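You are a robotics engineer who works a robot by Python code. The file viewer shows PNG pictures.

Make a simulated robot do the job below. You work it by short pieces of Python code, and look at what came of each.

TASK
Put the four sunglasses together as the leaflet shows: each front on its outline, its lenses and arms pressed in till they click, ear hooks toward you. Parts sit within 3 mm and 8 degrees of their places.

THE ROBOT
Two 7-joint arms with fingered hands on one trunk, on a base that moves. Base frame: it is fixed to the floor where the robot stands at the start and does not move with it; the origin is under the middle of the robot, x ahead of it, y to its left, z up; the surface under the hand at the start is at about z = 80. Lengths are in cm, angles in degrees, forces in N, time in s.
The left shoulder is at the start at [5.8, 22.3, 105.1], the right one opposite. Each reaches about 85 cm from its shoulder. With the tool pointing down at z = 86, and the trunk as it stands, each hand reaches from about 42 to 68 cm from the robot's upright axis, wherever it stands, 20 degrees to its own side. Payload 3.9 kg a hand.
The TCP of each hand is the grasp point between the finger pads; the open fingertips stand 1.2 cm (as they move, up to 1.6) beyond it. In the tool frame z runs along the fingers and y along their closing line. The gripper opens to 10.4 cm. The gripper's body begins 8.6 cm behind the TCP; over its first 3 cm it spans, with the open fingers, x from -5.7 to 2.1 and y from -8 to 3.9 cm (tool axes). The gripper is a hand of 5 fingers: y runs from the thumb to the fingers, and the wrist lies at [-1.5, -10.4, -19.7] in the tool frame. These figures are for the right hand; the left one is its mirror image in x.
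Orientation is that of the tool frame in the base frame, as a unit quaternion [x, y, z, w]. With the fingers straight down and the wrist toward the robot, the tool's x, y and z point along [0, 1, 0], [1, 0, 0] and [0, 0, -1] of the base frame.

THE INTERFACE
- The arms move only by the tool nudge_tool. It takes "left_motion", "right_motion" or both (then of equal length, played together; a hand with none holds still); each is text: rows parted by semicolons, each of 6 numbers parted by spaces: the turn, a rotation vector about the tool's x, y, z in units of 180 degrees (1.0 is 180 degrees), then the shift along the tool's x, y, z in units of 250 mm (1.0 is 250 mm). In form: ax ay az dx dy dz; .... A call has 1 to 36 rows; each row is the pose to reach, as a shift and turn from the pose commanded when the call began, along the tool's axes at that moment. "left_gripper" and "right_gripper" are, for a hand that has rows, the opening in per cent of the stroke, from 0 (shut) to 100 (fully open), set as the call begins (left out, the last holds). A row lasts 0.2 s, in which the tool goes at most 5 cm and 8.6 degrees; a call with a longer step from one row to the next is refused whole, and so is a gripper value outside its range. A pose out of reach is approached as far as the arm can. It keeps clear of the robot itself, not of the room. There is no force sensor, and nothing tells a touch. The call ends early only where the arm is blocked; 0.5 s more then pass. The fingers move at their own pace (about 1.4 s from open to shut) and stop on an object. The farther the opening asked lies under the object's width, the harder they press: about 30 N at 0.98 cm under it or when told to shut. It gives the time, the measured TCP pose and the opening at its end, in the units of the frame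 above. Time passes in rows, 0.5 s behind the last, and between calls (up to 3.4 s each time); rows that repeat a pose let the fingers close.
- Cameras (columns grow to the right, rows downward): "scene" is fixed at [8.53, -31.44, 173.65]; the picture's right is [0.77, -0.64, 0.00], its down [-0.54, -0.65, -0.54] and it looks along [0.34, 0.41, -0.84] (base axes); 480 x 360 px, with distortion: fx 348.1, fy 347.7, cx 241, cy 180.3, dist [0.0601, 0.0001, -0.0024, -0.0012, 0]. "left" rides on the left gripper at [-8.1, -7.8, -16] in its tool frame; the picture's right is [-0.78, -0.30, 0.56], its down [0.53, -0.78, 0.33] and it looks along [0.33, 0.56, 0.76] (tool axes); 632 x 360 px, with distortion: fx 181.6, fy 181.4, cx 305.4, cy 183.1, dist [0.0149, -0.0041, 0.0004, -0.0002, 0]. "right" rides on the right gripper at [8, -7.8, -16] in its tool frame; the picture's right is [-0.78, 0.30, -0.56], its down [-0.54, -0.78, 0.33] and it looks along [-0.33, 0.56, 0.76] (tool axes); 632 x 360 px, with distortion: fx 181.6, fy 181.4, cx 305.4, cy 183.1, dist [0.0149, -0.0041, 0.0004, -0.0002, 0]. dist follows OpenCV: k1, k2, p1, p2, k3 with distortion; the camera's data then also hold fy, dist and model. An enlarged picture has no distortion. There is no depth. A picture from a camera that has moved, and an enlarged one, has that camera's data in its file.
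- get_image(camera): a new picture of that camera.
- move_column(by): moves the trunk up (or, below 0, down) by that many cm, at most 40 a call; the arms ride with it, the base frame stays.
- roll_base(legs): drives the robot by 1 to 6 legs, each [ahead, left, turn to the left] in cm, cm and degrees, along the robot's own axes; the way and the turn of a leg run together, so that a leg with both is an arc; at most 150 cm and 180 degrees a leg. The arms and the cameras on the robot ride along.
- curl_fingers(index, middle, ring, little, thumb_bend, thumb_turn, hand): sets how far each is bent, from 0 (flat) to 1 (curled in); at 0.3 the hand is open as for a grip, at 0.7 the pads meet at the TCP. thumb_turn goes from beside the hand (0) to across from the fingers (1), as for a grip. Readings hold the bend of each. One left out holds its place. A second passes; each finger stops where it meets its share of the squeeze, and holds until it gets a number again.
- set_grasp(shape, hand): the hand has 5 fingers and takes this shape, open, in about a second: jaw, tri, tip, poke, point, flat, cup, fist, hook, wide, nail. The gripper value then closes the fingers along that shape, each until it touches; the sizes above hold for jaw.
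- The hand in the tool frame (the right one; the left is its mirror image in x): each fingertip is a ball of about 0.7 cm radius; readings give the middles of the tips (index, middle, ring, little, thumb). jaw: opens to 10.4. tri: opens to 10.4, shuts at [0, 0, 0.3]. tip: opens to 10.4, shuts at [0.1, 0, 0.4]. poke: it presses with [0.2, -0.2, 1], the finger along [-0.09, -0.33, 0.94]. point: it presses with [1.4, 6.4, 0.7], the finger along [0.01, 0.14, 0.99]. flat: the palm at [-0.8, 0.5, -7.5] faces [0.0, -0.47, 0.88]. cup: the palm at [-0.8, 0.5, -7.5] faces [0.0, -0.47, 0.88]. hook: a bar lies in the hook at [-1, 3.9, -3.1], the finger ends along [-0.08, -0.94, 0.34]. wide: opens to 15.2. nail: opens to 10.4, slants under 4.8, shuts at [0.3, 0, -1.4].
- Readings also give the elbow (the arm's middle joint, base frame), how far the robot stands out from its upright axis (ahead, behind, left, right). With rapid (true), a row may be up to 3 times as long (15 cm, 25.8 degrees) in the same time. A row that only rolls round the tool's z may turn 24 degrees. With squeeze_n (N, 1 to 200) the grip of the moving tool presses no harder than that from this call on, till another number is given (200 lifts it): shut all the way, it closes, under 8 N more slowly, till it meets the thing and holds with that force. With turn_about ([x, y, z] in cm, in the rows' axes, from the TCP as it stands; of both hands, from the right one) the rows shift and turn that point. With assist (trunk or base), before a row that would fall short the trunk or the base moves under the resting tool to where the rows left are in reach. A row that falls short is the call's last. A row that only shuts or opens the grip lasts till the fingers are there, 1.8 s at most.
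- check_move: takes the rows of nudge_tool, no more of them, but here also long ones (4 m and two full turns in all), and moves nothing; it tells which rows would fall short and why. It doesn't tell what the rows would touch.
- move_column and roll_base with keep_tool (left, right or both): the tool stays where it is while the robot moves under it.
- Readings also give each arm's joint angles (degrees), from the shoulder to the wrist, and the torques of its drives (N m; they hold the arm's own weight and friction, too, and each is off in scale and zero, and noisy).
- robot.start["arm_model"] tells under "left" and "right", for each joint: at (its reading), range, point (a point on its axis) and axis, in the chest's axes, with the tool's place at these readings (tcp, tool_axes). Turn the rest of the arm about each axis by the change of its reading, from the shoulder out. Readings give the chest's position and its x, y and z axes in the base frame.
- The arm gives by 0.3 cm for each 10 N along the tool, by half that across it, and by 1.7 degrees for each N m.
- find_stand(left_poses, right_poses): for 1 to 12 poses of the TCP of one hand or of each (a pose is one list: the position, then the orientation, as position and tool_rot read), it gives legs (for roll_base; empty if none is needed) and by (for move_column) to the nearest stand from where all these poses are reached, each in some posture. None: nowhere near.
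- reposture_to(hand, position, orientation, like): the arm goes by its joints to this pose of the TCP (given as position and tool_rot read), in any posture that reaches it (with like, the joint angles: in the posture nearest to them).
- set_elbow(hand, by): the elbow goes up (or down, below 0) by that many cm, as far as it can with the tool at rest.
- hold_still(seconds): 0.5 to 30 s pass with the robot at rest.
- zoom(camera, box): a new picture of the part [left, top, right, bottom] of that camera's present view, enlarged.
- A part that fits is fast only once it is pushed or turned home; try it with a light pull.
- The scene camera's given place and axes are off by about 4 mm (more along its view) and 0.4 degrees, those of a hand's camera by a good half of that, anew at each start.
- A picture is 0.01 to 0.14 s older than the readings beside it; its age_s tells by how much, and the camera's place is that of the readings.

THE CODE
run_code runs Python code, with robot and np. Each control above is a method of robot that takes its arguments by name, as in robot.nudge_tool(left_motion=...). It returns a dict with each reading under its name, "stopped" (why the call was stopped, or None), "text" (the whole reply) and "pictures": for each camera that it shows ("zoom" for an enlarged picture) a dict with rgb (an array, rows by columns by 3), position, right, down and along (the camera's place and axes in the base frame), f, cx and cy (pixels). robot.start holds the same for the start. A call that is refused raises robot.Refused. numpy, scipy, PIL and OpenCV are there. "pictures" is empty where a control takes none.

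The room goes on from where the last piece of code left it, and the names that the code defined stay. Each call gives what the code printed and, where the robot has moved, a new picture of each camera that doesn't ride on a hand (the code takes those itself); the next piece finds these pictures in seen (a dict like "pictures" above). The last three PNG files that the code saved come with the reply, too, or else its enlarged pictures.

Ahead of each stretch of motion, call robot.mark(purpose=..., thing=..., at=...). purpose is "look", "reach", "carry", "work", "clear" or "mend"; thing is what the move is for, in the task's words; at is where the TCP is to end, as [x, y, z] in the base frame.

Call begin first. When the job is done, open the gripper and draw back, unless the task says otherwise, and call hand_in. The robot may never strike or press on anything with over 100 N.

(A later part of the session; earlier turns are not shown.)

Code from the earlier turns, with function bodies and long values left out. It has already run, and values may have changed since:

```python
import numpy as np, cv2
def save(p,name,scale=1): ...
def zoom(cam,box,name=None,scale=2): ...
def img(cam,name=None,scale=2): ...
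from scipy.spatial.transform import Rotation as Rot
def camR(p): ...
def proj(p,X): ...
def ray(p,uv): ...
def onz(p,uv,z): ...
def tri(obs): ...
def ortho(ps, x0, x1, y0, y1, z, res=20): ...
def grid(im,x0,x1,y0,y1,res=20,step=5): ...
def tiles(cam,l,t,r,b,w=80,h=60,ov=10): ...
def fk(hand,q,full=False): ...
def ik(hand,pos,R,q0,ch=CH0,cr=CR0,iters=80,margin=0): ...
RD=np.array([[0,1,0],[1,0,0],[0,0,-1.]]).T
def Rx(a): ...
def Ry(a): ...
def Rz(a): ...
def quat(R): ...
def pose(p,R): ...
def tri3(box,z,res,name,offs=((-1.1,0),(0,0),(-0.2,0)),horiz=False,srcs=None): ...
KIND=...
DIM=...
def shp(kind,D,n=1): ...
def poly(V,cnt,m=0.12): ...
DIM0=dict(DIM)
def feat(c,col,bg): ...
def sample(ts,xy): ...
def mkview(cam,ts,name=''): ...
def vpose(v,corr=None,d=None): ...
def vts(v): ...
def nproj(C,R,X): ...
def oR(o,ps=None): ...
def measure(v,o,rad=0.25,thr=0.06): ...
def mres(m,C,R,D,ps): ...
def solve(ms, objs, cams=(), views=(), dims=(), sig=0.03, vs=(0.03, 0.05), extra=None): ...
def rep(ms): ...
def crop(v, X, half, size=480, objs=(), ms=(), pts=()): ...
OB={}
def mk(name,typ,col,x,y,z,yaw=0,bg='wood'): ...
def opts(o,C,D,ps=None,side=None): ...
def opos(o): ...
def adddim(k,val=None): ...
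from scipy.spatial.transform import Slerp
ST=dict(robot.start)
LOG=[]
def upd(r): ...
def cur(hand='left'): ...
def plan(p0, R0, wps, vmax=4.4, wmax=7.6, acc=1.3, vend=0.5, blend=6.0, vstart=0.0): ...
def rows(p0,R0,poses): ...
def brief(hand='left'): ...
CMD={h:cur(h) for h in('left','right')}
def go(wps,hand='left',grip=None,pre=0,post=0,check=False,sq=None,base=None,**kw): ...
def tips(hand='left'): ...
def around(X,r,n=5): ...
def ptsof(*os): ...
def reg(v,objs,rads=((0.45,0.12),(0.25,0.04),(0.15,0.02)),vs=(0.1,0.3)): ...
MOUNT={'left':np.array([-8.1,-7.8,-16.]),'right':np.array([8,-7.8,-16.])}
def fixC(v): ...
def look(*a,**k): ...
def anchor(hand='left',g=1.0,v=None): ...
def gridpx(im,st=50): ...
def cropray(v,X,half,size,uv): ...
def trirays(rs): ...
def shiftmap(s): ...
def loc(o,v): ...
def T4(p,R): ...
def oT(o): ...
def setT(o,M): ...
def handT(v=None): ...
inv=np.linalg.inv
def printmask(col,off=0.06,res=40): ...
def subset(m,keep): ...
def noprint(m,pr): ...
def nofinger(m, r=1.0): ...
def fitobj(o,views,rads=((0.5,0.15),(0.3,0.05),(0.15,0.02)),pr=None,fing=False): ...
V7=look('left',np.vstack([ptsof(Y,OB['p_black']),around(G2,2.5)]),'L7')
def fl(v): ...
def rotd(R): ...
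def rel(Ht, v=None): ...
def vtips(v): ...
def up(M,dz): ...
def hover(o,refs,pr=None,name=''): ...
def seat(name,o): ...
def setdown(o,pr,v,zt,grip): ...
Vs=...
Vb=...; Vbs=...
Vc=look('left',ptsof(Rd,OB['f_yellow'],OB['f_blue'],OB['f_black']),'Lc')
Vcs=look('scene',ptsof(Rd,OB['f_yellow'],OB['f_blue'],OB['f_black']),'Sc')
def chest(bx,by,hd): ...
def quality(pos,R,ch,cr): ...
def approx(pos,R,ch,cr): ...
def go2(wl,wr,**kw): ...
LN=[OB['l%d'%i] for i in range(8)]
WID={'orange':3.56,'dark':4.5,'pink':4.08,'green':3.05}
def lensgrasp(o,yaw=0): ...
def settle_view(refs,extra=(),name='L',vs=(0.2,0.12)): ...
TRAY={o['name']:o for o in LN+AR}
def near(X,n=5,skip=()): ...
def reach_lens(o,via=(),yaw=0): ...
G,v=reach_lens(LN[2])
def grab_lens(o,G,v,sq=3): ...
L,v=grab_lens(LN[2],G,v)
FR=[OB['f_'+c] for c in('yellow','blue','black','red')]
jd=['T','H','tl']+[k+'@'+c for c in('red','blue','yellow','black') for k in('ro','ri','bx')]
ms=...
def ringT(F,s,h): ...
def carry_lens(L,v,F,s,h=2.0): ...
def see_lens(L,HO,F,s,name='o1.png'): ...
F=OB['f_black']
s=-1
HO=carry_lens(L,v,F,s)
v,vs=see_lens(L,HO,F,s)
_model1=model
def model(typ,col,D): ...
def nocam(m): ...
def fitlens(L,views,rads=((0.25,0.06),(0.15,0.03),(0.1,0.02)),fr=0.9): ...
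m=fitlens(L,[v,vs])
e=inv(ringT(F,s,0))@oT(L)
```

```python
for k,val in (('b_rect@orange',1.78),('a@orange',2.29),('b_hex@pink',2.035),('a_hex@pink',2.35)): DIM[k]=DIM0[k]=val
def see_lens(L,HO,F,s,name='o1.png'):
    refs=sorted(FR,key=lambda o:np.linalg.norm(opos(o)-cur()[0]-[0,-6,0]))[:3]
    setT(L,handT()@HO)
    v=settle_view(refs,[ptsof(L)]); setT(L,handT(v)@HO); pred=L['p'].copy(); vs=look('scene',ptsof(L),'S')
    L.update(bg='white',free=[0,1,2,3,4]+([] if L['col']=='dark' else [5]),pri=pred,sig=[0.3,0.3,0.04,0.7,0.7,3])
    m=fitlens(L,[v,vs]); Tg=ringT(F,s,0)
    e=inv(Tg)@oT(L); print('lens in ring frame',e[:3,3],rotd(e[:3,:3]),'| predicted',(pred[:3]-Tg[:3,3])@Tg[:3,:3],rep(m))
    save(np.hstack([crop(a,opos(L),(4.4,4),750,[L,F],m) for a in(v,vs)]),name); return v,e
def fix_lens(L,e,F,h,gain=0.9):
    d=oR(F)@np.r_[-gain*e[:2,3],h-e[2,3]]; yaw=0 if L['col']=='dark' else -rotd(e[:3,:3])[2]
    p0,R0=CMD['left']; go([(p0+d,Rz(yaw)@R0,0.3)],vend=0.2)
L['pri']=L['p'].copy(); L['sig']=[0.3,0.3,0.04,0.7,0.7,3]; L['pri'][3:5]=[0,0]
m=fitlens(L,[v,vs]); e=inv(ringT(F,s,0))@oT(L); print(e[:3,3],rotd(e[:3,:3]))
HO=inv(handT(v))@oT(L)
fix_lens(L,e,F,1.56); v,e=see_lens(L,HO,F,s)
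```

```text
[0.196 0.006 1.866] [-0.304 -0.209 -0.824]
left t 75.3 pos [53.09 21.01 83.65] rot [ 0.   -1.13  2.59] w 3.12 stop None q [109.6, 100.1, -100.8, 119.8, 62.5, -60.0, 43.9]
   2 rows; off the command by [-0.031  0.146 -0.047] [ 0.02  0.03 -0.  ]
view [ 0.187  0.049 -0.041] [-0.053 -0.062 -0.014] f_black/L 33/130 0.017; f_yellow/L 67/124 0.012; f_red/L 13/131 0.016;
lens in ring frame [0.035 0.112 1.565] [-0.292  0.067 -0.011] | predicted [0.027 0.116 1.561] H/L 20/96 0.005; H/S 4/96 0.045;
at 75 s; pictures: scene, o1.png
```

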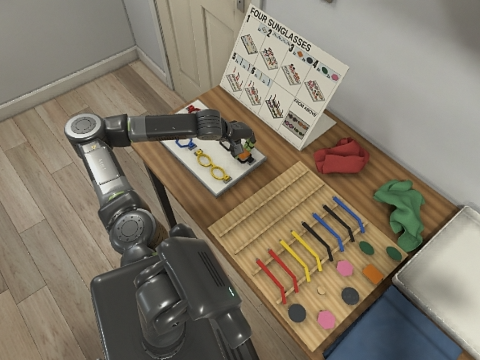

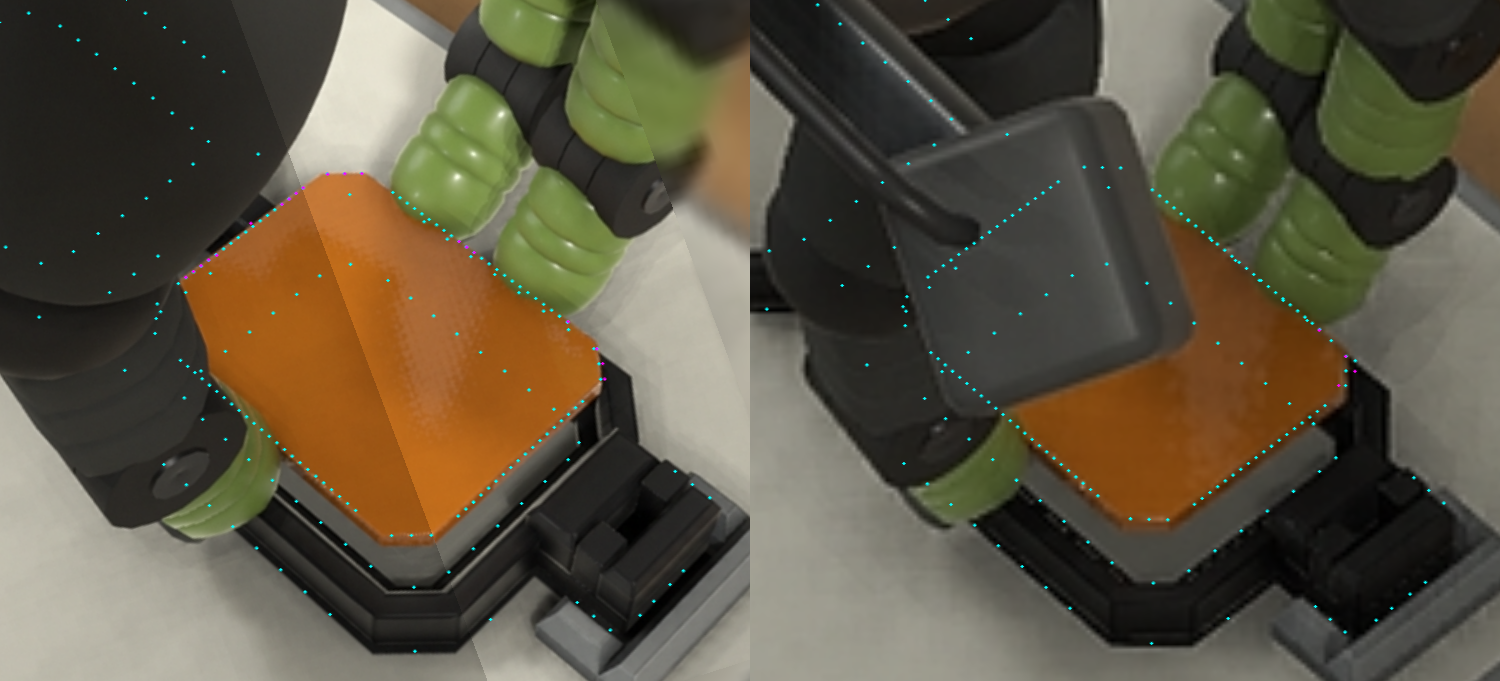

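```python
fix_lens(L,e,F,1.52); v,e=see_lens(L,HO,F,s,'o0.png')
def see_seated(L,F,s,name='o1.png',h=0.62):
    refs=sorted(FR,key=lambda o:np.linalg.norm(opos(o)-cur()[0]-[0,-6,0]))[:3]
    setT(L,ringT(F,s,h)); v=settle_view(refs,[ptsof(L)]); vs=look('scene',ptsof(L,F),'S')
    save(np.hstack([crop(a,opos(L),(4.0,3.6),750) for a in(v,vs)]),name); return v,vs
if np.abs(e[:2,3]).max()<0.08:
    go([],grip=WID['orange']+1.0,post=1)
    v,vs=see_seated(L,F,s)
```

```text
left t 75.6 pos [53.15 20.88 83.7 ] rot [ 0.16 -1.13  2.59] w 3.12 stop None q [109.6, 100.0, -100.8, 120.1, 62.2, -60.1, 44.2]
   1 rows; off the command by [0.056 0.118 0.048] [ 0.19  0.04 -0.01]
view [ 0.072  0.079 -0.088] [-0.067 -0.071  0.001] f_black/L 34/130 0.019; f_yellow/L 67/124 0.013; f_red/L 13/131 0.021;
lens in ring frame [-0.016  0.011  1.566] [-0.155  0.09   0.24 ] | predicted [-0.029  0.013  1.563] H/L 22/96 0.004; H/S 4/96 0.057;
left t 77.2 pos [53.16 20.87 83.66] rot [ 0.16 -1.13  2.59] w 4.52 stop None q [109.5, 100.0, -100.9, 120.0, 62.3, -60.1, 44.2]
   1 rows; off the command by [0.066 0.108 0.008] [ 0.19  0.04 -0.01]
view [ 0.082  0.079 -0.057] [-0.049 -0.105  0.037] f_black/L 54/130 0.017; f_yellow/L 67/124 0.013; f_red/L 12/131 0.021;
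at 77 s; pictures: scene, o0.png, o1.png
```

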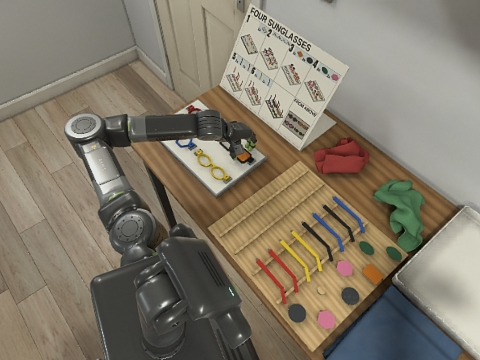

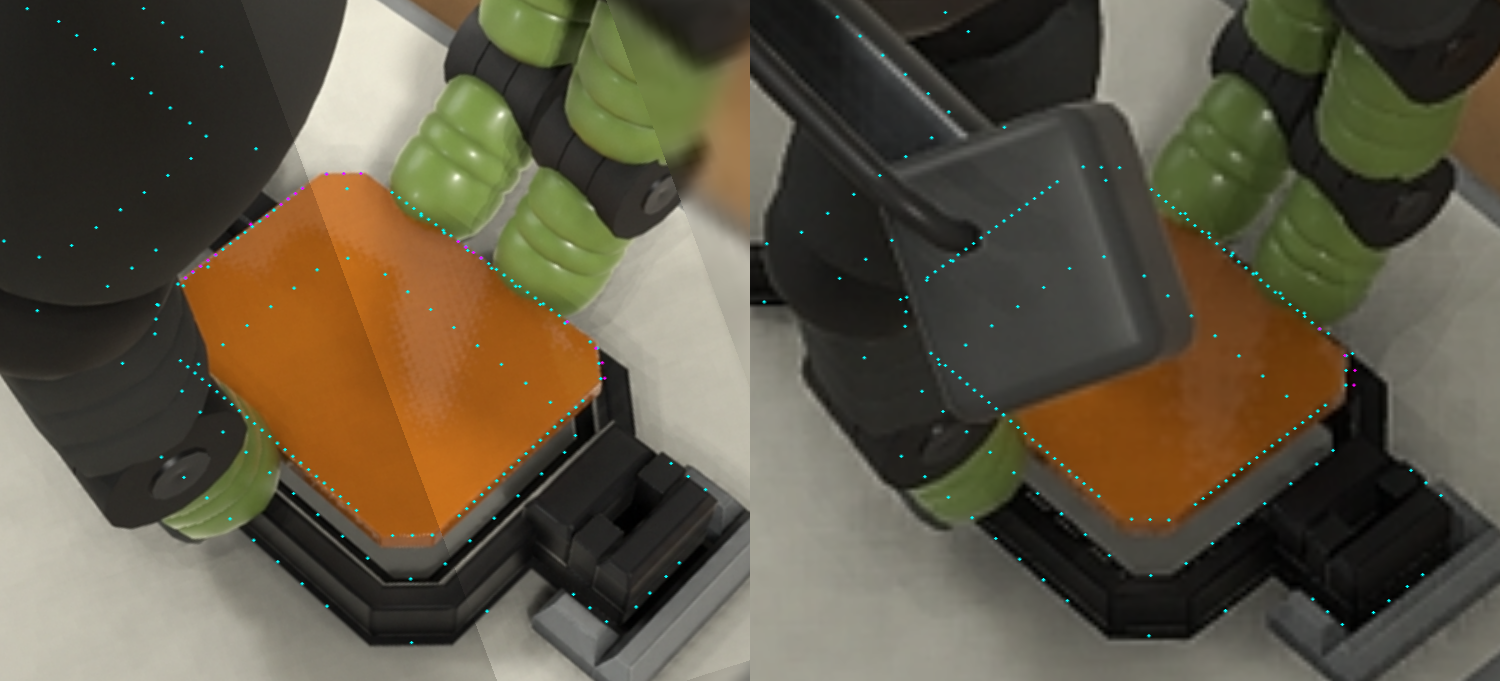

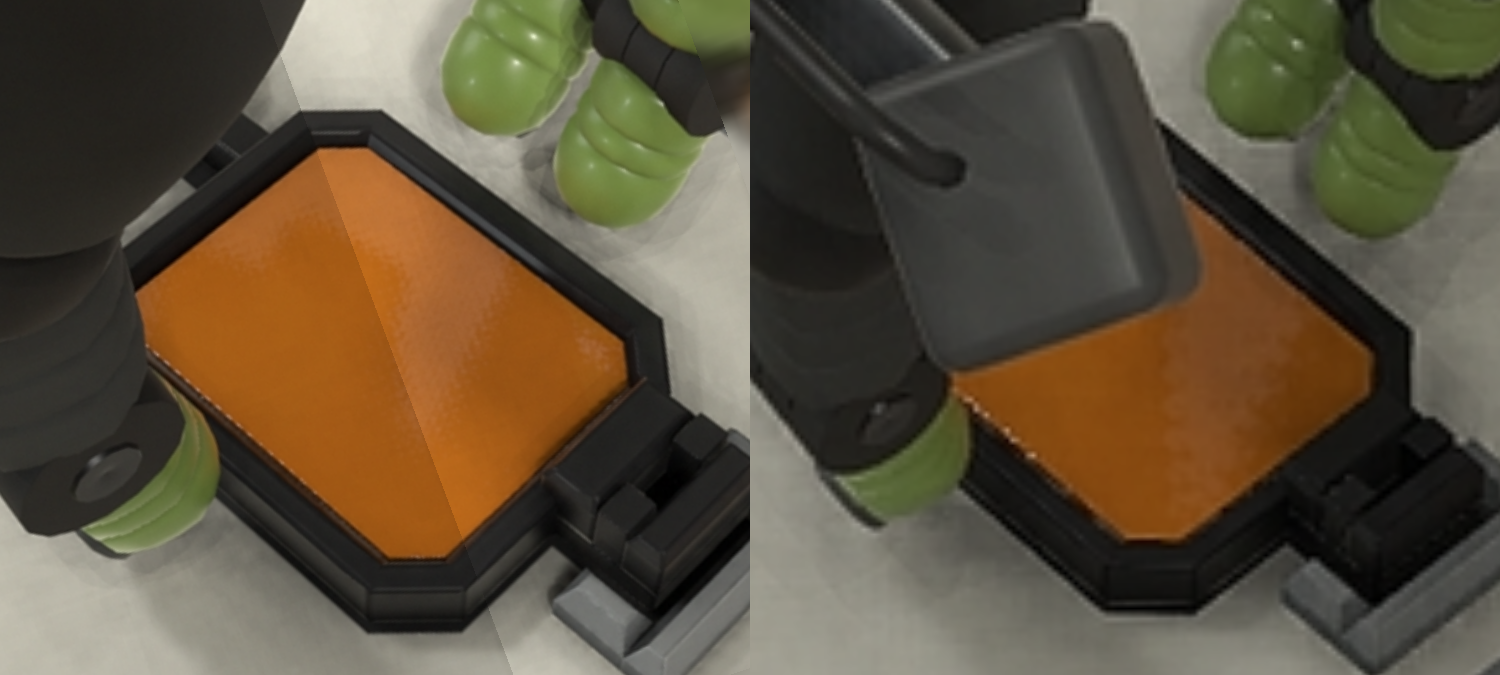

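```python
def seatfit(L,F,s,views,h=0.6):
    setT(L,ringT(F,s,h)); L.update(free=[0,1,2,3,4],pri=L['p'].copy(),sig=[0.015,0.015,1,5,5,1])
    m=fitlens(L,views,((0.2,0.06),(0.15,0.03),(0.1,0.02))); e=inv(ringT(F,s,0))@oT(L); print('seated lens',e[:3,3],rotd(e[:3,:3]),rep(m)); return m
m=seatfit(L,F,s,[v,vs]); vpre,vspre=v,vs
c=ringT(F,s,0)[:3,3]; H=handT(v); print(H[:3,3]-c)
robot.mark(purpose='work',thing='orange lens',at=fl(c+[0,0,1.1]))
p0,R0=CMD['left']; d=c-H[:3,3]
# tips reach 1.08 beyond the TCP; the lens top is about 0.6 over the board
go([(p0+[d[0],d[1],0.3],None,0.3)],grip=0.7,post=2,vend=0.2); print(ST['left_fingertips'],ST['left_joint torques'])
p1=CMD['left'][0]; zc=p0[2]+d[2]+0.6+1.08
go([(np.r_[p1[:2],zc-0.6],None,0.35)],vend=0.2); print(ST['left_fingertips'],ST['left_joint torques'])
v=settle_view([OB['f_yellow'],F],[ptsof(L)]); print('hand over board',handT(v)[:3,3]-c); m=seatfit(L,F,s,[v])
save(np.hstack([crop(a,c+[0,0,0.6],(4.0,3.6),750) for a in(vpre,v)]),'o1.png')
```

```text
seated lens [ 0.007 -0.008  0.73 ] [-0.922 -0.233  0.   ] H/L 51/96 0.002; H/S 7/96 0.029;
[0.049 0.216 1.786]
left t 78.5 pos [53.11 20.65 84.  ] rot [ 0.16 -1.13  2.59] w 1.07 stop None q [109.7, 99.8, -100.4, 120.4, 62.4, -60.8, 44.5]
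   4 rows; off the command by [0.065 0.104 0.048] [ 0.19  0.04 -0.01]
[[-0.79, 1.04, 0.38], [0.86, 1.09, 0.41], [2.5, -0.69, -5.63], [3.59, -0.82, -6.27], [-0.05, -1.12, 0.2]] [4.57, -2.94, 9.12, -0.09, -0.32, 0.68, 0.01]
left t 79.6 pos [53.12 20.58 83.51] rot [ 0.08 -1.38  2.51] w 0.69 stop None q [108.9, 99.6, -100.9, 120.3, 61.6, -59.7, 45.2]
   3 rows; off the command by [0.075 0.034 0.564] [ 0.11 -0.21 -0.09]
[[-0.91, 1.01, 0.48], [0.87, 1.06, 0.37], [2.53, -0.63, -5.54], [3.59, -0.82, -6.27], [0.11, -1.09, 0.28]] [2.79, -2.82, 5.16, -0.37, 0.12, 0.26, -0.06]
view [ 0.064 -0.004 -0.04 ] [-0.049 -0.093  0.02 ] f_yellow/L 70/124 0.011; f_black/L 50/130 0.018;
hand over board [-0.007 -0.153  1.656]
seated lens [ 0.001 -0.002  0.692] [-2.053 -0.514  0.   ] H/L 8/96 0.011;
at 80 s; pictures: scene, o1.png
```

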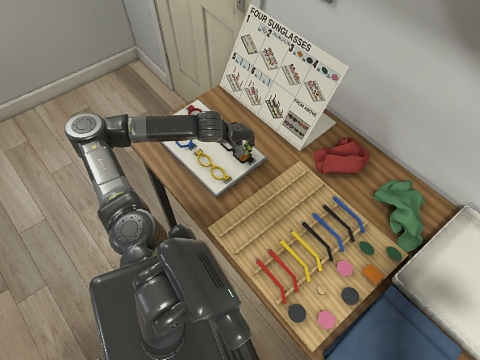

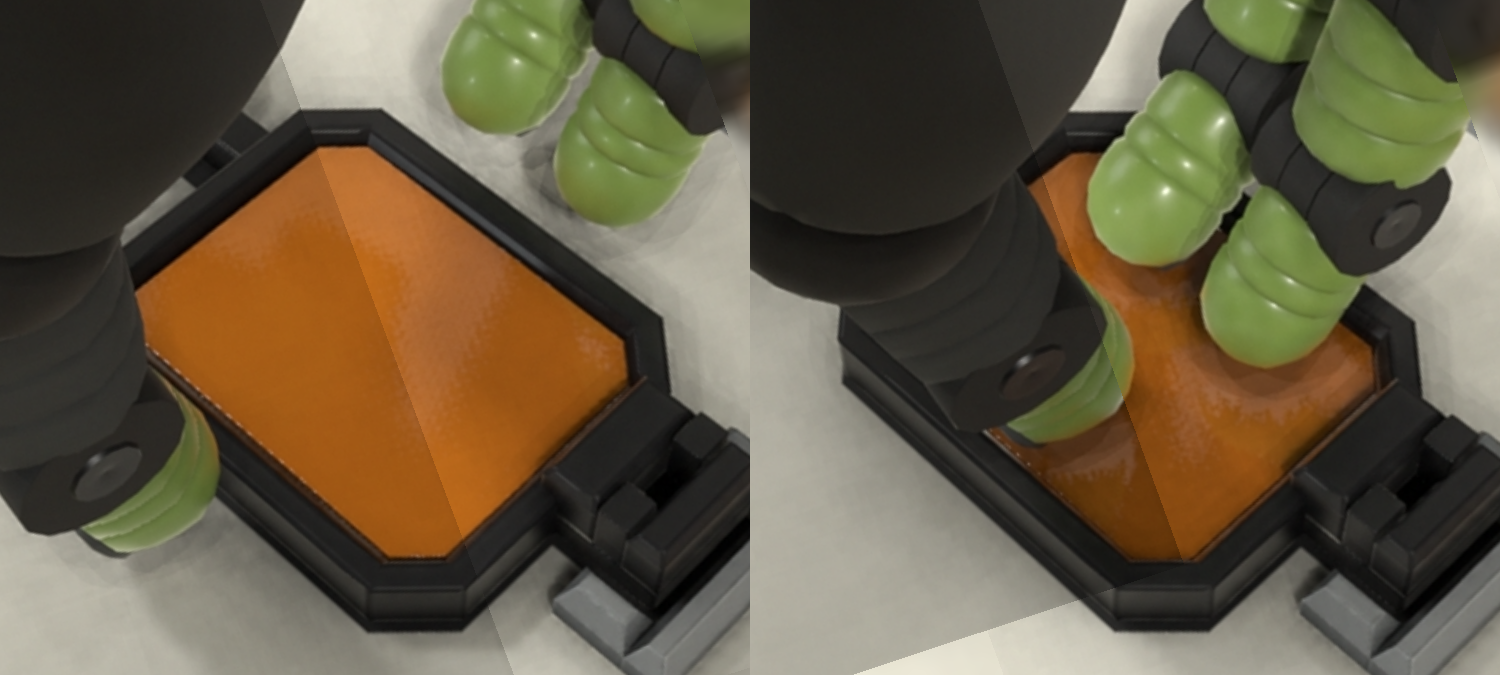

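```python
v15=v; p1=CMD['left'][0]
go([(p1-[0,0,0.35],None,0.35)],vend=0.2); print(ST['left_joint torques'])
v25=settle_view([OB['f_yellow'],F],[ptsof(L)]); print('hand over board',handT(v25)[:3,3]-c)
robot.mark(purpose='clear',thing='orange lens',at=fl(CMD['left'][0]+[0,0,4]))
go([(CMD['left'][0]+[0,0,4.0],None,1.6)],grip=None,vend=0.5)
vup=settle_view([OB['f_yellow'],F,OB['f_red']],[ptsof(L)]); vsup=look('scene',ptsof(L,F),'S')
m=seatfit(L,F,s,[vup,vsup])
X1=c+oR(F)@[1.6,2.1,0.6]; X2=c+oR(F)@[1.6,-2.1,0.6]; X3=c+oR(F)@[-1.6,-2.1,0.6]
save(np.vstack([np.hstack([gridpx(crop(a,X,0.9,360),40) for a in(vpre,v15,v25,vup)]) for X in(X1,X2,X3)]),'o1.png')
save(np.hstack([gridpx(crop(a,c+[0,0,0.6],3.6,720),40) for a in(vspre,vsup)]),'o2.png')
```

```text
left t 80.5 pos [53.13 20.61 83.47] rot [-0.08 -1.54  2.51] w 0.87 stop None q [108.7, 99.6, -100.9, 120.1, 61.6, -59.4, 45.2]
   2 rows; off the command by [0.085 0.064 0.874] [-0.05 -0.37 -0.09]
[0.72, -1.87, 2.4, -0.38, 0.17, 0.21, -0.06]
view [ 0.061 -0.006 -0.037] [-0.059 -0.095  0.006] f_yellow/L 67/124 0.011; f_black/L 51/130 0.016;
hand over board [ 0.003 -0.127  1.619]
left t 81.8 pos [53.2  20.66 86.38] rot [ 0.   -1.13  2.43] w 1.0 stop None q [110.3, 99.6, -95.9, 120.1, 66.0, -64.7, 42.3]
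   4 rows; off the command by [ 0.155  0.114 -0.216] [ 0.03  0.03 -0.18]
view [0.091 0.189 0.099] [-0.123 -0.173 -0.099] f_yellow/L 78/124 0.011; f_black/L 44/130 0.028; f_red/L 48/131 0.019;
seated lens [ 0.002 -0.005  0.757] [-1.064  1.829  0.   ] H/L 30/96 0.009; H/S 14/96 0.011;
at 82 s; pictures: scene, o1.png, o2.png
```

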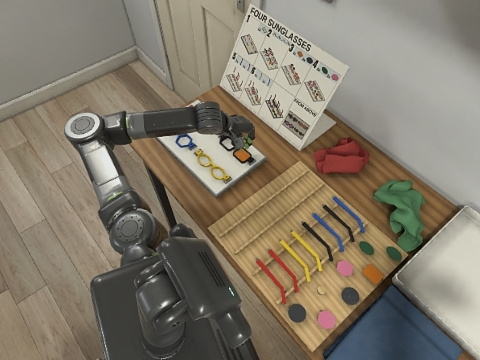

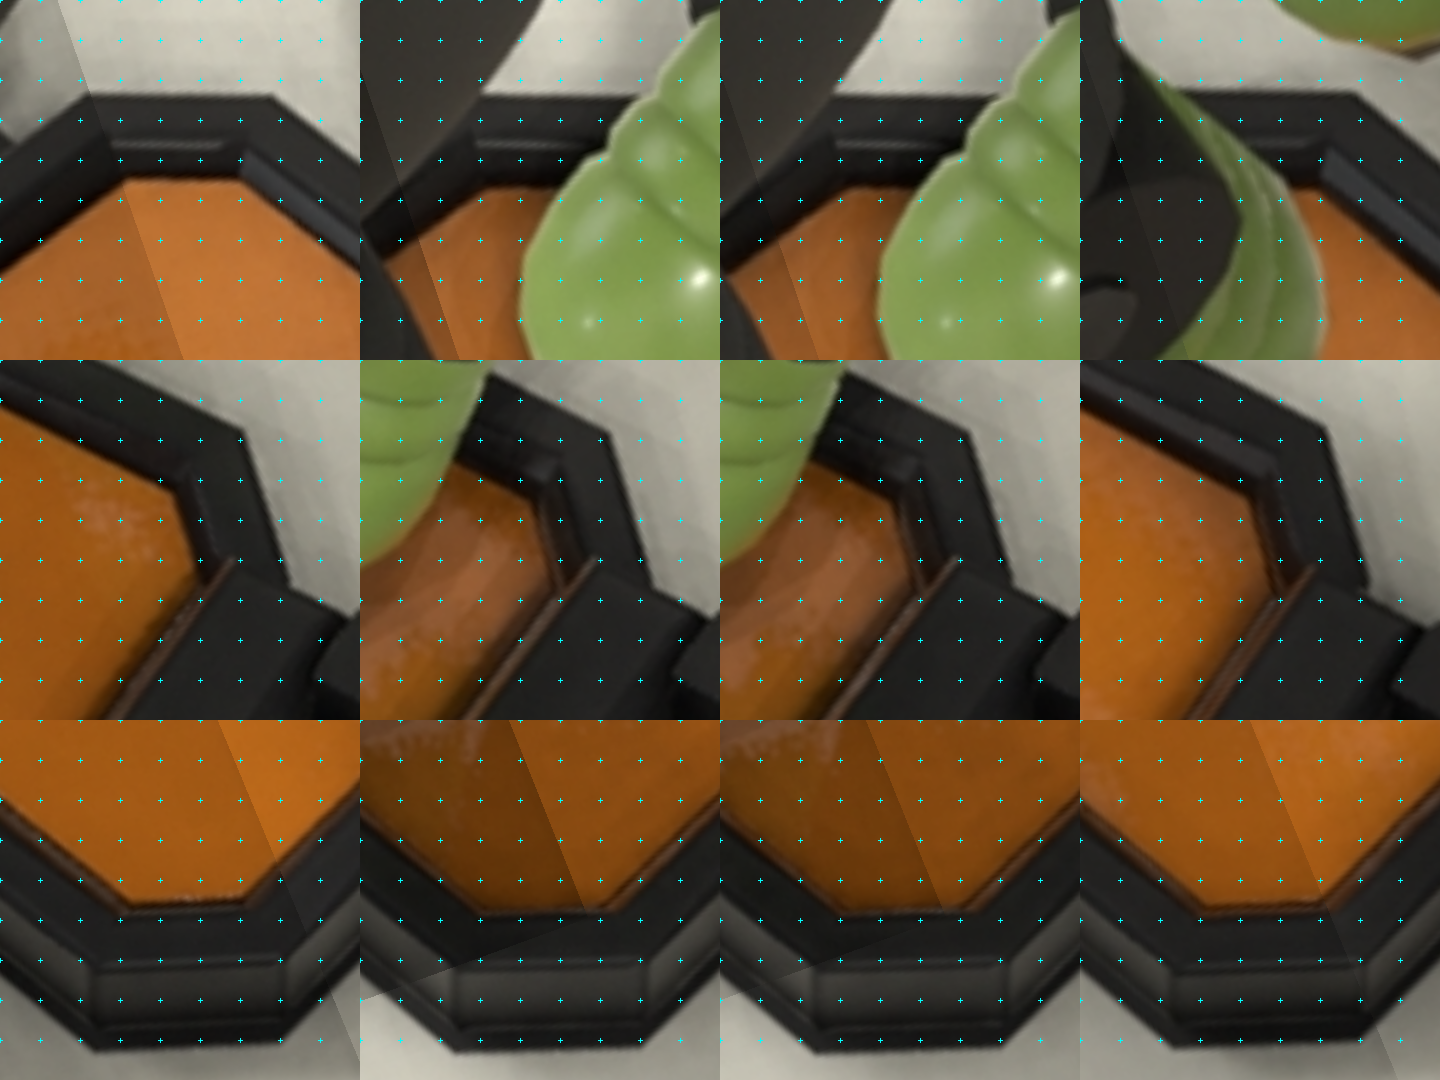

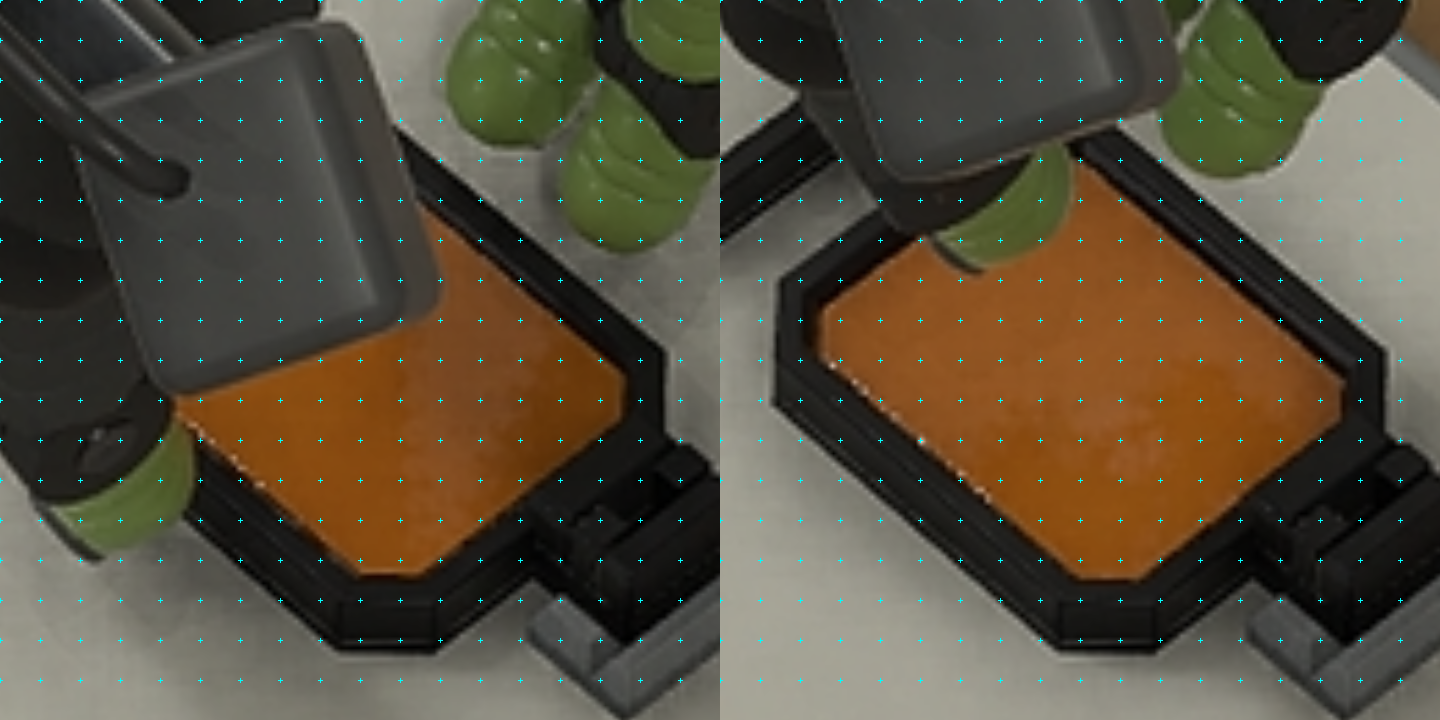

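```python
DONE=[(dict(L),F,s)]
G,v=reach_lens(LN[5],via=[(np.array([52,0,87.]),RD)])
L,v=grab_lens(LN[5],G,v)
```

```text
17 rows: every row is in reach
left fingertips at the last pose, as now bent (base frame): [[55.7, -32.6, 83.4], [55.7, -30.9, 83.4], [53.8, -29.2, 89.4], [53.7, -28.1, 90.0], [53.4, -31.7, 83.5]]
left t 86.1 pos [ 54.57 -31.75  83.81] rot [ 0.24 -0.89  0.16] w 4.67 stop None q [106.1, 8.8, -100.3, 89.1, 58.4, -85.3, 98.7]
   17 rows; off the command by [0.007 0.028 0.032] [0.24 0.11 0.17]
view [ 0.003 -0.098 -0.109] [-0.232 -0.042 -0.126] l5/L 94/96 0.013; l3/L 96/96 0.006; l7/L 47/96 0.004; l4/L 5/90 0.010; l6/L 33/96 0.011;
hand-G [ 0.076 -0.111  1.535]
left t 87.1 pos [ 54.48 -31.72  82.25] rot [-0.16 -1.3  -0.32] w 4.71 stop None q [104.5, 9.2, -101.3, 90.1, 56.2, -84.2, 99.9]
   3 rows; off the command by [-0.009 -0.062 -0.002] [-0.06 -0.25 -0.26]
view [-0.011  0.028 -0.101] [-0.154 -0.165 -0.102] l3/L 96/96 0.007; l7/L 37/96 0.005; l4/L 42/90 0.008; l6/L 32/96 0.007;
hand-G [-0.064  0.023 -0.045]
left t 88.7 pos [ 54.47 -31.7   82.26] rot [-0.16 -1.3  -0.32] w 3.41 stop None q [104.5, 9.2, -101.3, 90.1, 56.2, -84.3, 99.9]
   2 rows; off the command by [-0.019 -0.042  0.008] [-0.06 -0.25 -0.26]
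[[-0.9, 2.41, 0.4], [0.85, 2.32, 0.39], [2.52, -0.64, -6.06], [3.71, -0.63, -6.63], [0.0, -2.54, 0.28]]
view [-0.005  0.044 -0.11 ] [-0.157 -0.172 -0.084] l3/L 95/96 0.006; l7/L 44/96 0.004; l4/L 47/90 0.006; l6/L 8/96 0.004;
lens moved [-0.118  0.005  0.   ] 1.5253465695385156 H/L 62/96 0.007;
tips on lens [[ 2.44  -0.931 -0.179]
 [ 2.407  0.821 -0.18 ]
 [-2.479  0.131 -0.17 ]]
at 89 s; pictures: scene, o1.png, o0.png
```

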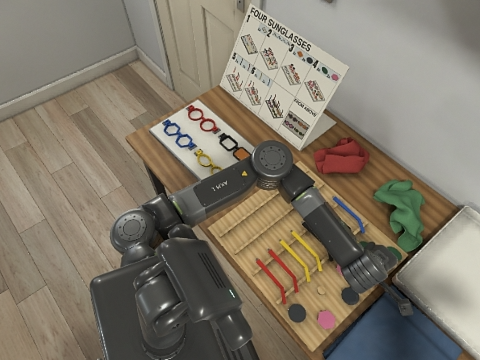

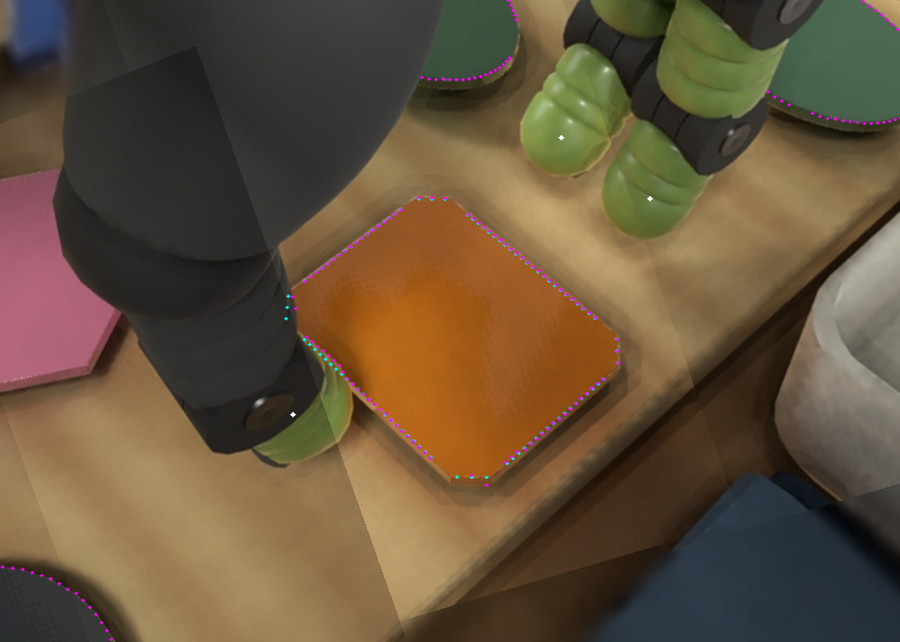

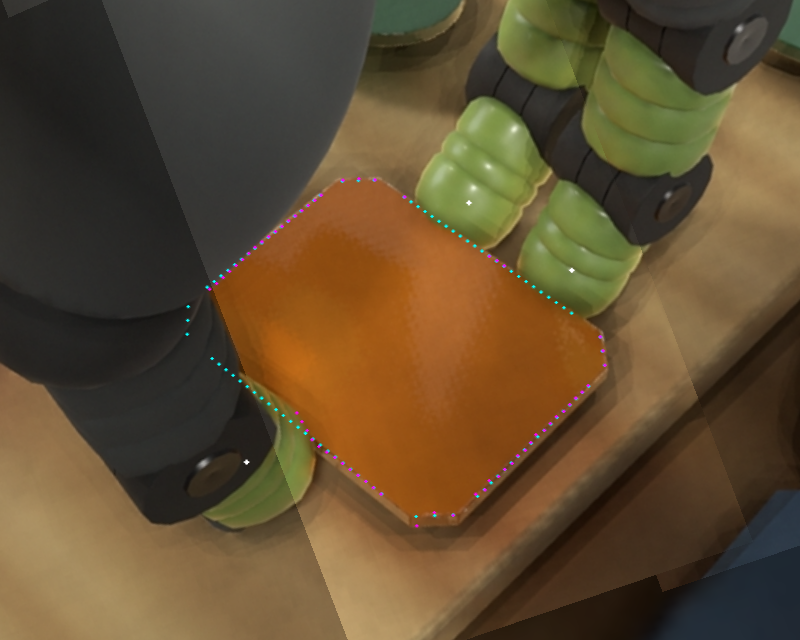

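```python
def place_lens(L,v,F,s,tol=0.07):
    dz=-((vtips(v)-opos(L))@oR(L))[:,2].mean(); h=1.45+dz
    HO=carry_lens(L,v,F,s,h=h+0.4); v,e=see_lens(L,HO,F,s,'o0.png')
    for it in range(3):
        HO=inv(handT(v))@oT(L); fix_lens(L,e,F,h); v,e=see_lens(L,HO,F,s,'o0.png')
        if np.abs(e[:2,3]).max()<tol and abs(rotd(e[:3,:3])[2])<1.2: break
    else: raise RuntimeError('not centred')
    go([],grip=WID[L['col']]+1.0,post=1)
    v,vs=see_seated(L,F,s); m=seatfit(L,F,s,[v,vs]); return v,vs
del TRAY['l5']; F=OB['f_black']; s=1
v,vs=place_lens(L,v,F,s)
```

```text
21 rows: every row is in reach
left fingertips at the last pose, as now bent (base frame): [[55.5, 26.7, 83.5], [55.4, 28.5, 83.5], [52.3, 30.1, 89.8], [52.2, 31.3, 90.4], [50.6, 27.5, 83.5]]
left t 93.9 pos [53.04 27.54 84.03] rot [-0.16 -1.3   0.65] w 3.41 stop None q [113.3, 105.4, -102.1, 111.2, 71.7, -56.7, 25.6]
   21 rows; off the command by [0.095 0.071 0.039] [ 0.12 -0.06 -0.06]
[[-0.89, 2.31, 0.39], [0.85, 2.32, 0.39], [2.52, -0.64, -6.06], [3.61, -0.77, -6.64], [0.0, -2.54, 0.28]]
view [ 0.197  0.118 -0.114] [-0.086 -0.128 -0.021] f_black/L 62/130 0.019; f_yellow/L 108/124 0.010; f_red/L 57/131 0.014;
lens in ring frame [0.322 0.142 1.935] [ 0.171 -0.081  0.639] | predicted [0.311 0.129 1.935] H/L 25/96 0.011; H/S 5/96 0.012;
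left t 94.8 pos [52.83 27.38 83.57] rot [-0.49 -1.62  0.16] w 3.4 stop None q [113.0, 106.2, -102.5, 111.8, 71.6, -55.4, 25.4]
   2 rows; off the command by [ 0.14   0.031 -0.124] [-0.23 -0.37  0.11]
view [0.126 0.094 0.002] [-0.079 -0.131  0.026] f_black/L 59/130 0.018; f_yellow/L 111/124 0.011; f_red/L 52/131 0.012;
lens in ring frame [ 0.012 -0.033  1.59 ] [ 0.246 -0.711  0.858] | predicted [ 0.03  -0.031  1.589] H/L 24/96 0.015; H/S 6/96 0.031;
left t 96.4 pos [52.85 27.36 83.53] rot [-0.65 -1.46  0.16] w 4.49 stop None q [113.0, 106.1, -102.5, 111.8, 71.7, -55.4, 25.4]
   1 rows; off the command by [ 0.16   0.011 -0.164] [-0.4  -0.21  0.11]
view [ 0.125  0.106 -0.002] [-0.082 -0.115  0.037] f_black/L 67/130 0.016; f_yellow/L 111/124 0.012; f_red/L 52/131 0.011;
seated lens [ 0.012 -0.009  0.756] [-1.425 -0.574  0.   ] H/L 48/96 0.008; H/S 26/96 0.033;
at 96 s; pictures: scene, o0.png, o1.png
```

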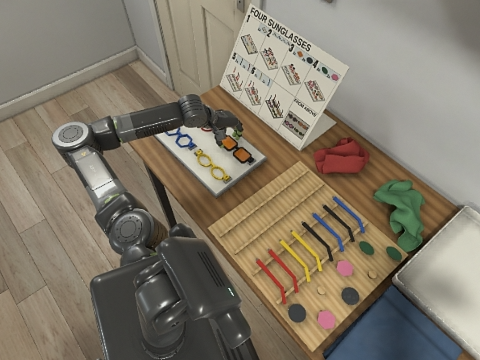

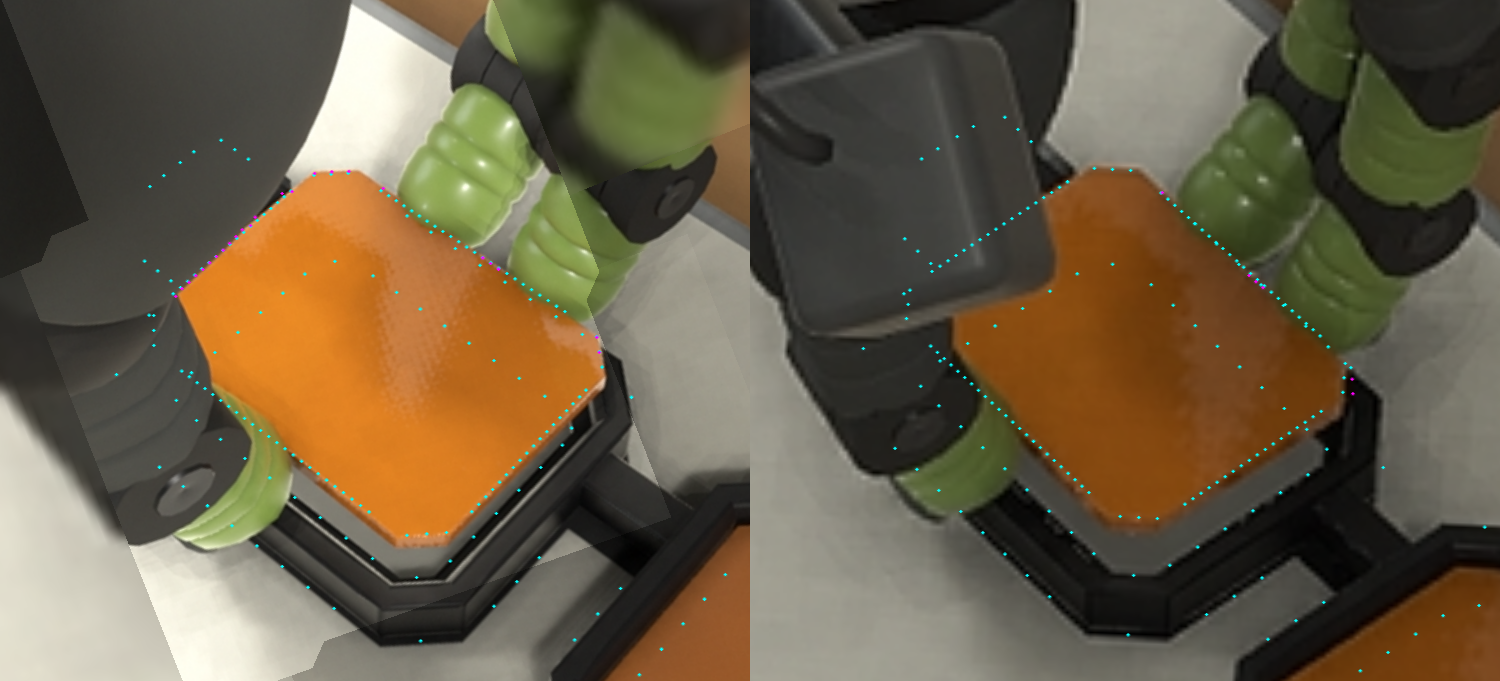

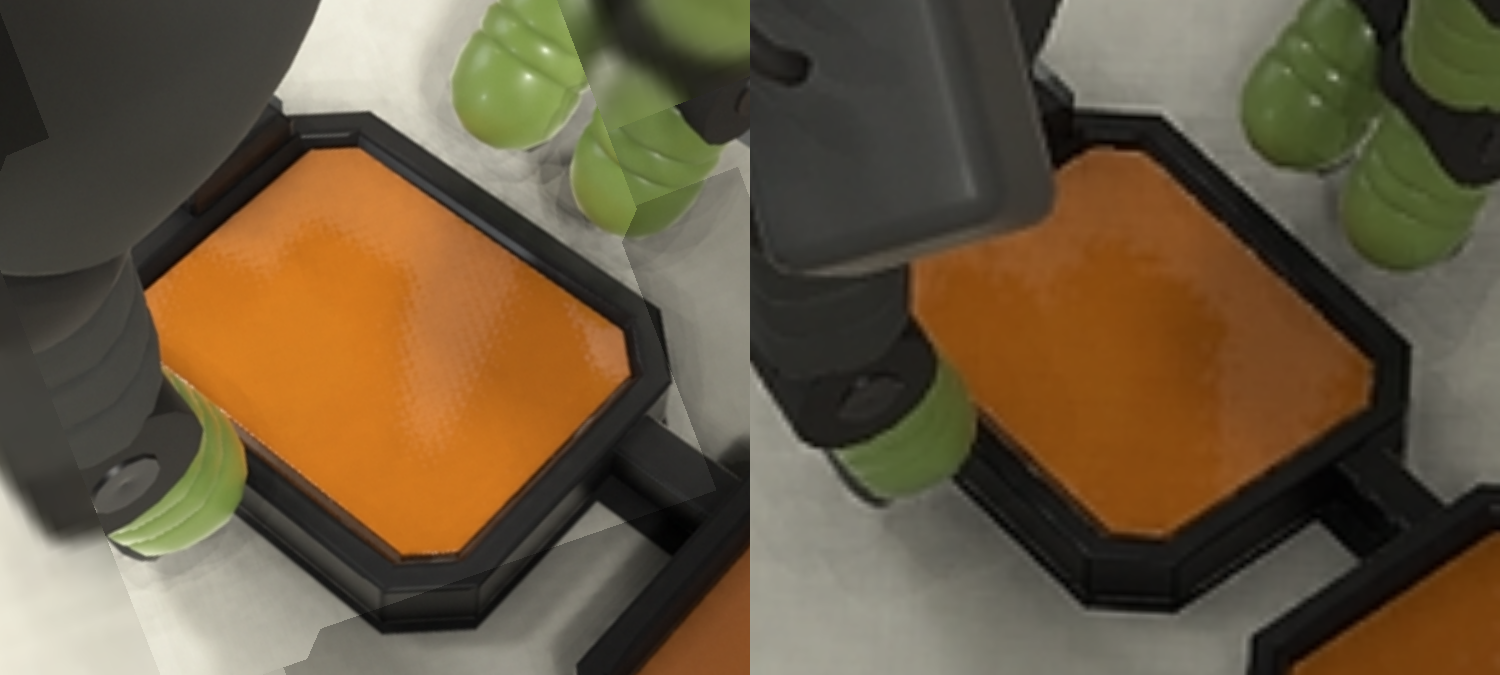

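```python
def play(poses,hand='left',grip=None,sq=None):
    a={hand+'_motion':rows(*CMD[hand],poses)}
    if grip is not None: a[hand+'_gripper']=float(np.clip(grip/10.4*100,0,100))
    if sq is not None: a['squeeze_n']=sq
    r=upd(robot.nudge_tool(**a)); CMD[hand]=poses[-1]; LOG.append((hand,poses[-1],{k:v for k,v in r.items() if k!='pictures'})); brief(hand)
    p,R=cur(hand); print('   %d rows; off the command by'%len(poses),p-CMD[hand][0],rotd(R@CMD[hand][1].T).round(2),'torques',ST[hand+'_joint torques'])
    if r['stopped']: print(r['text']); raise RuntimeError('stopped')
def press_lens(L,F,s,v,gap=0.7):
    c=ringT(F,s,0)[:3,3]; d=c-handT(v)[:3,3]; p0,R0=CMD['left']; xy=p0[:2]+d[:2]; zb=p0[2]+d[2]
    robot.mark(purpose='work',thing=L['col']+' lens',at=fl(c+[0,0,1.65]))
    play([(np.r_[p0[:2]+d[:2]*k,zb+z],R0) for k,z in((0.3,2.05),(0.7,2.15),(1,2.15),(1,2.0),(1,1.7),(1,1.35),(1,1.0))],grip=gap)
    refs=sorted(FR,key=lambda o:np.linalg.norm(opos(o)-cur()[0]-[0,-6,0]))[:3]
    v2=settle_view(refs,[ptsof(L)]); print('hand over board',handT(v2)[:3,3]-c)
    b=WID[L['col']]/2; Xs=[c+oR(F)@np.array(x) for x in ([b*0.8,1.8,0.6],[b*0.7,-1.9,0.6],[-b*0.7,-1.9,0.6])]
    save(np.vstack([np.hstack([gridpx(crop(a,X,1.0,400),40) for X in Xs]) for a in(v,v2)]),'o2.png'); return v2
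v2=press_lens(L,F,s,v); DONE.append((dict(L),F,s,vs))
```

```text
left t 98.3 pos [52.7  27.22 83.54] rot [-0.57 -1.7   0.16] w 0.77 stop None q [112.3, 106.4, -102.5, 112.0, 71.5, -54.7, 25.6]
   7 rows; off the command by [ 0.102 -0.125  0.558] [-0.32 -0.45  0.11] torques [1.71, -4.59, 4.89, 0.0, 0.26, 0.2, -0.08]
view [ 0.046  0.226 -0.111] [-0.151 -0.162 -0.083] f_black/L 67/130 0.019; f_yellow/L 111/124 0.010; f_red/L 50/131 0.016;
hand over board [-0.119 -0.033  1.613]
at 98 s; pictures: scene, o2.png
```

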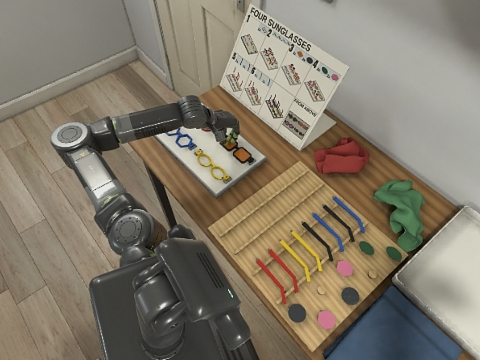

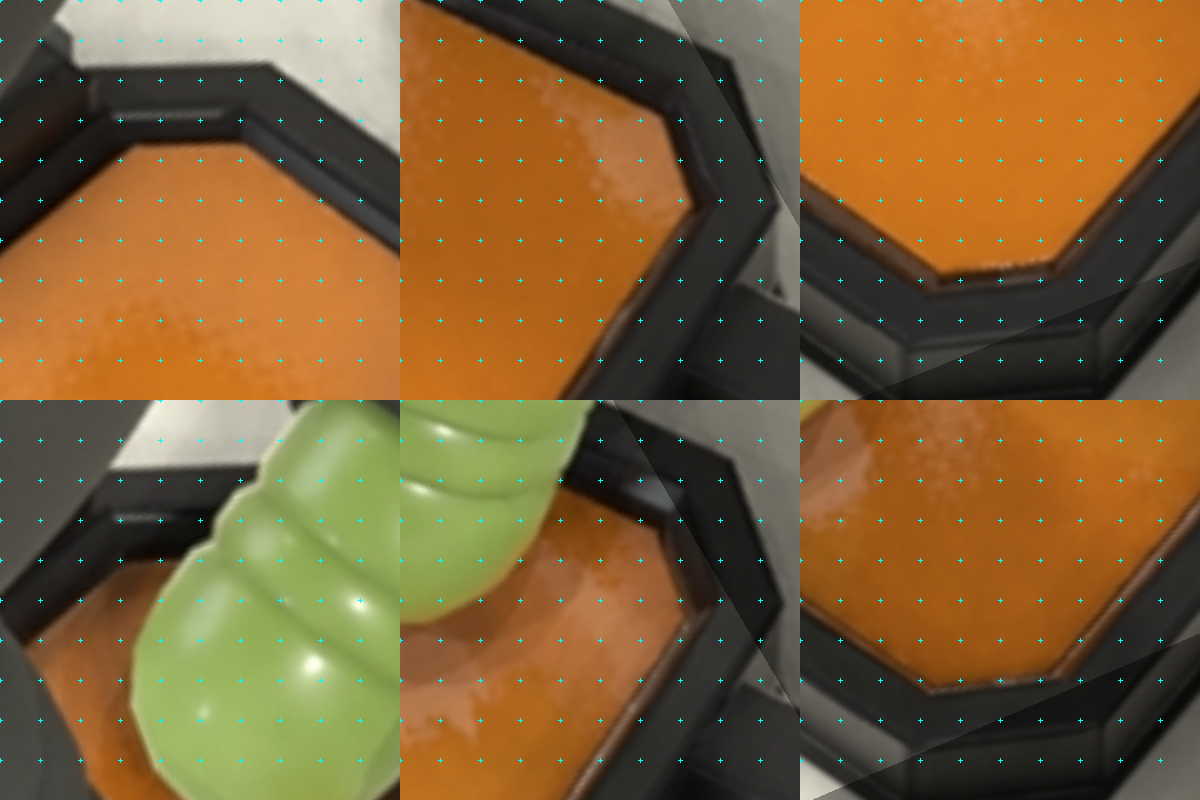

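```python
YAWD=0
def leave(y=0): 
    p0=CMD['left'][0]; return [(p0+[0,0,4],None,2.0),(np.array([max(p0[0],47),y,87.]),RD)]
G,v=reach_lens(LN[3],via=leave())
L,v=grab_lens(LN[3],G,v)
```

```text
20 rows: every row is in reach
left fingertips at the last pose, as now bent (base frame): [[46.7, -32.6, 83.5], [46.6, -30.8, 83.4], [44.8, -29.2, 89.4], [44.6, -28.0, 90.0], [44.6, -31.6, 83.6]]
left t 103.4 pos [ 45.65 -31.68  83.66] rot [-0.24 -0.89 -0.08] w 5.64 stop None q [106.8, 6.8, -99.4, 104.1, 59.3, -94.1, 112.7]
   20 rows; off the command by [ 0.118  0.071 -0.118] [-0.24  0.11 -0.08]
view [-0.122 -0.165 -0.053] [-0.151 -0.093 -0.057] l3/L 96/96 0.006; l1/L 90/90 0.006; l4/L 33/90 0.010; l7/L 81/96 0.007;
hand-G [ 0.032 -0.139  1.424]
left t 104.5 pos [ 45.59 -31.64  82.31] rot [ 0.08 -1.21 -0.08] w 5.64 stop None q [106.0, 6.3, -101.5, 104.0, 58.1, -93.2, 113.9]
   3 rows; off the command by [ 0.055 -0.049 -0.008] [-0.3  -0.2  -0.27]
view [-0.094 -0.054 -0.116] [-0.1   -0.114 -0.102] l1/L 90/90 0.004; l4/L 29/90 0.010; l7/L 69/96 0.008;
hand-G [-0.016  0.017  0.006]
left t 106.1 pos [ 45.58 -31.69  82.29] rot [ 0.08 -1.21 -0.08] w 4.02 stop None q [105.9, 6.3, -101.5, 103.9, 58.1, -93.2, 113.9]
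   2 rows; off the command by [ 0.045 -0.099 -0.028] [-0.3  -0.2  -0.27]
[[-0.83, 2.56, 0.4], [0.85, 2.61, 0.46], [2.56, -0.63, -5.95], [3.61, -0.67, -6.59], [0.02, -2.93, 0.26]]
view [-0.109 -0.044 -0.1  ] [-0.118 -0.109 -0.098] l1/L 90/90 0.005; l4/L 12/90 0.008; l6/L 12/96 0.003; l7/L 69/96 0.010;
lens moved [-0.091 -0.024  0.   ] 0.0 H/L 66/96 0.007;
tips on lens [[ 2.62  -0.84  -0.132]
 [ 2.678  0.84  -0.19 ]
 [-2.868  0.03  -0.11 ]]
at 106 s; pictures: scene, o1.png, o0.png
```

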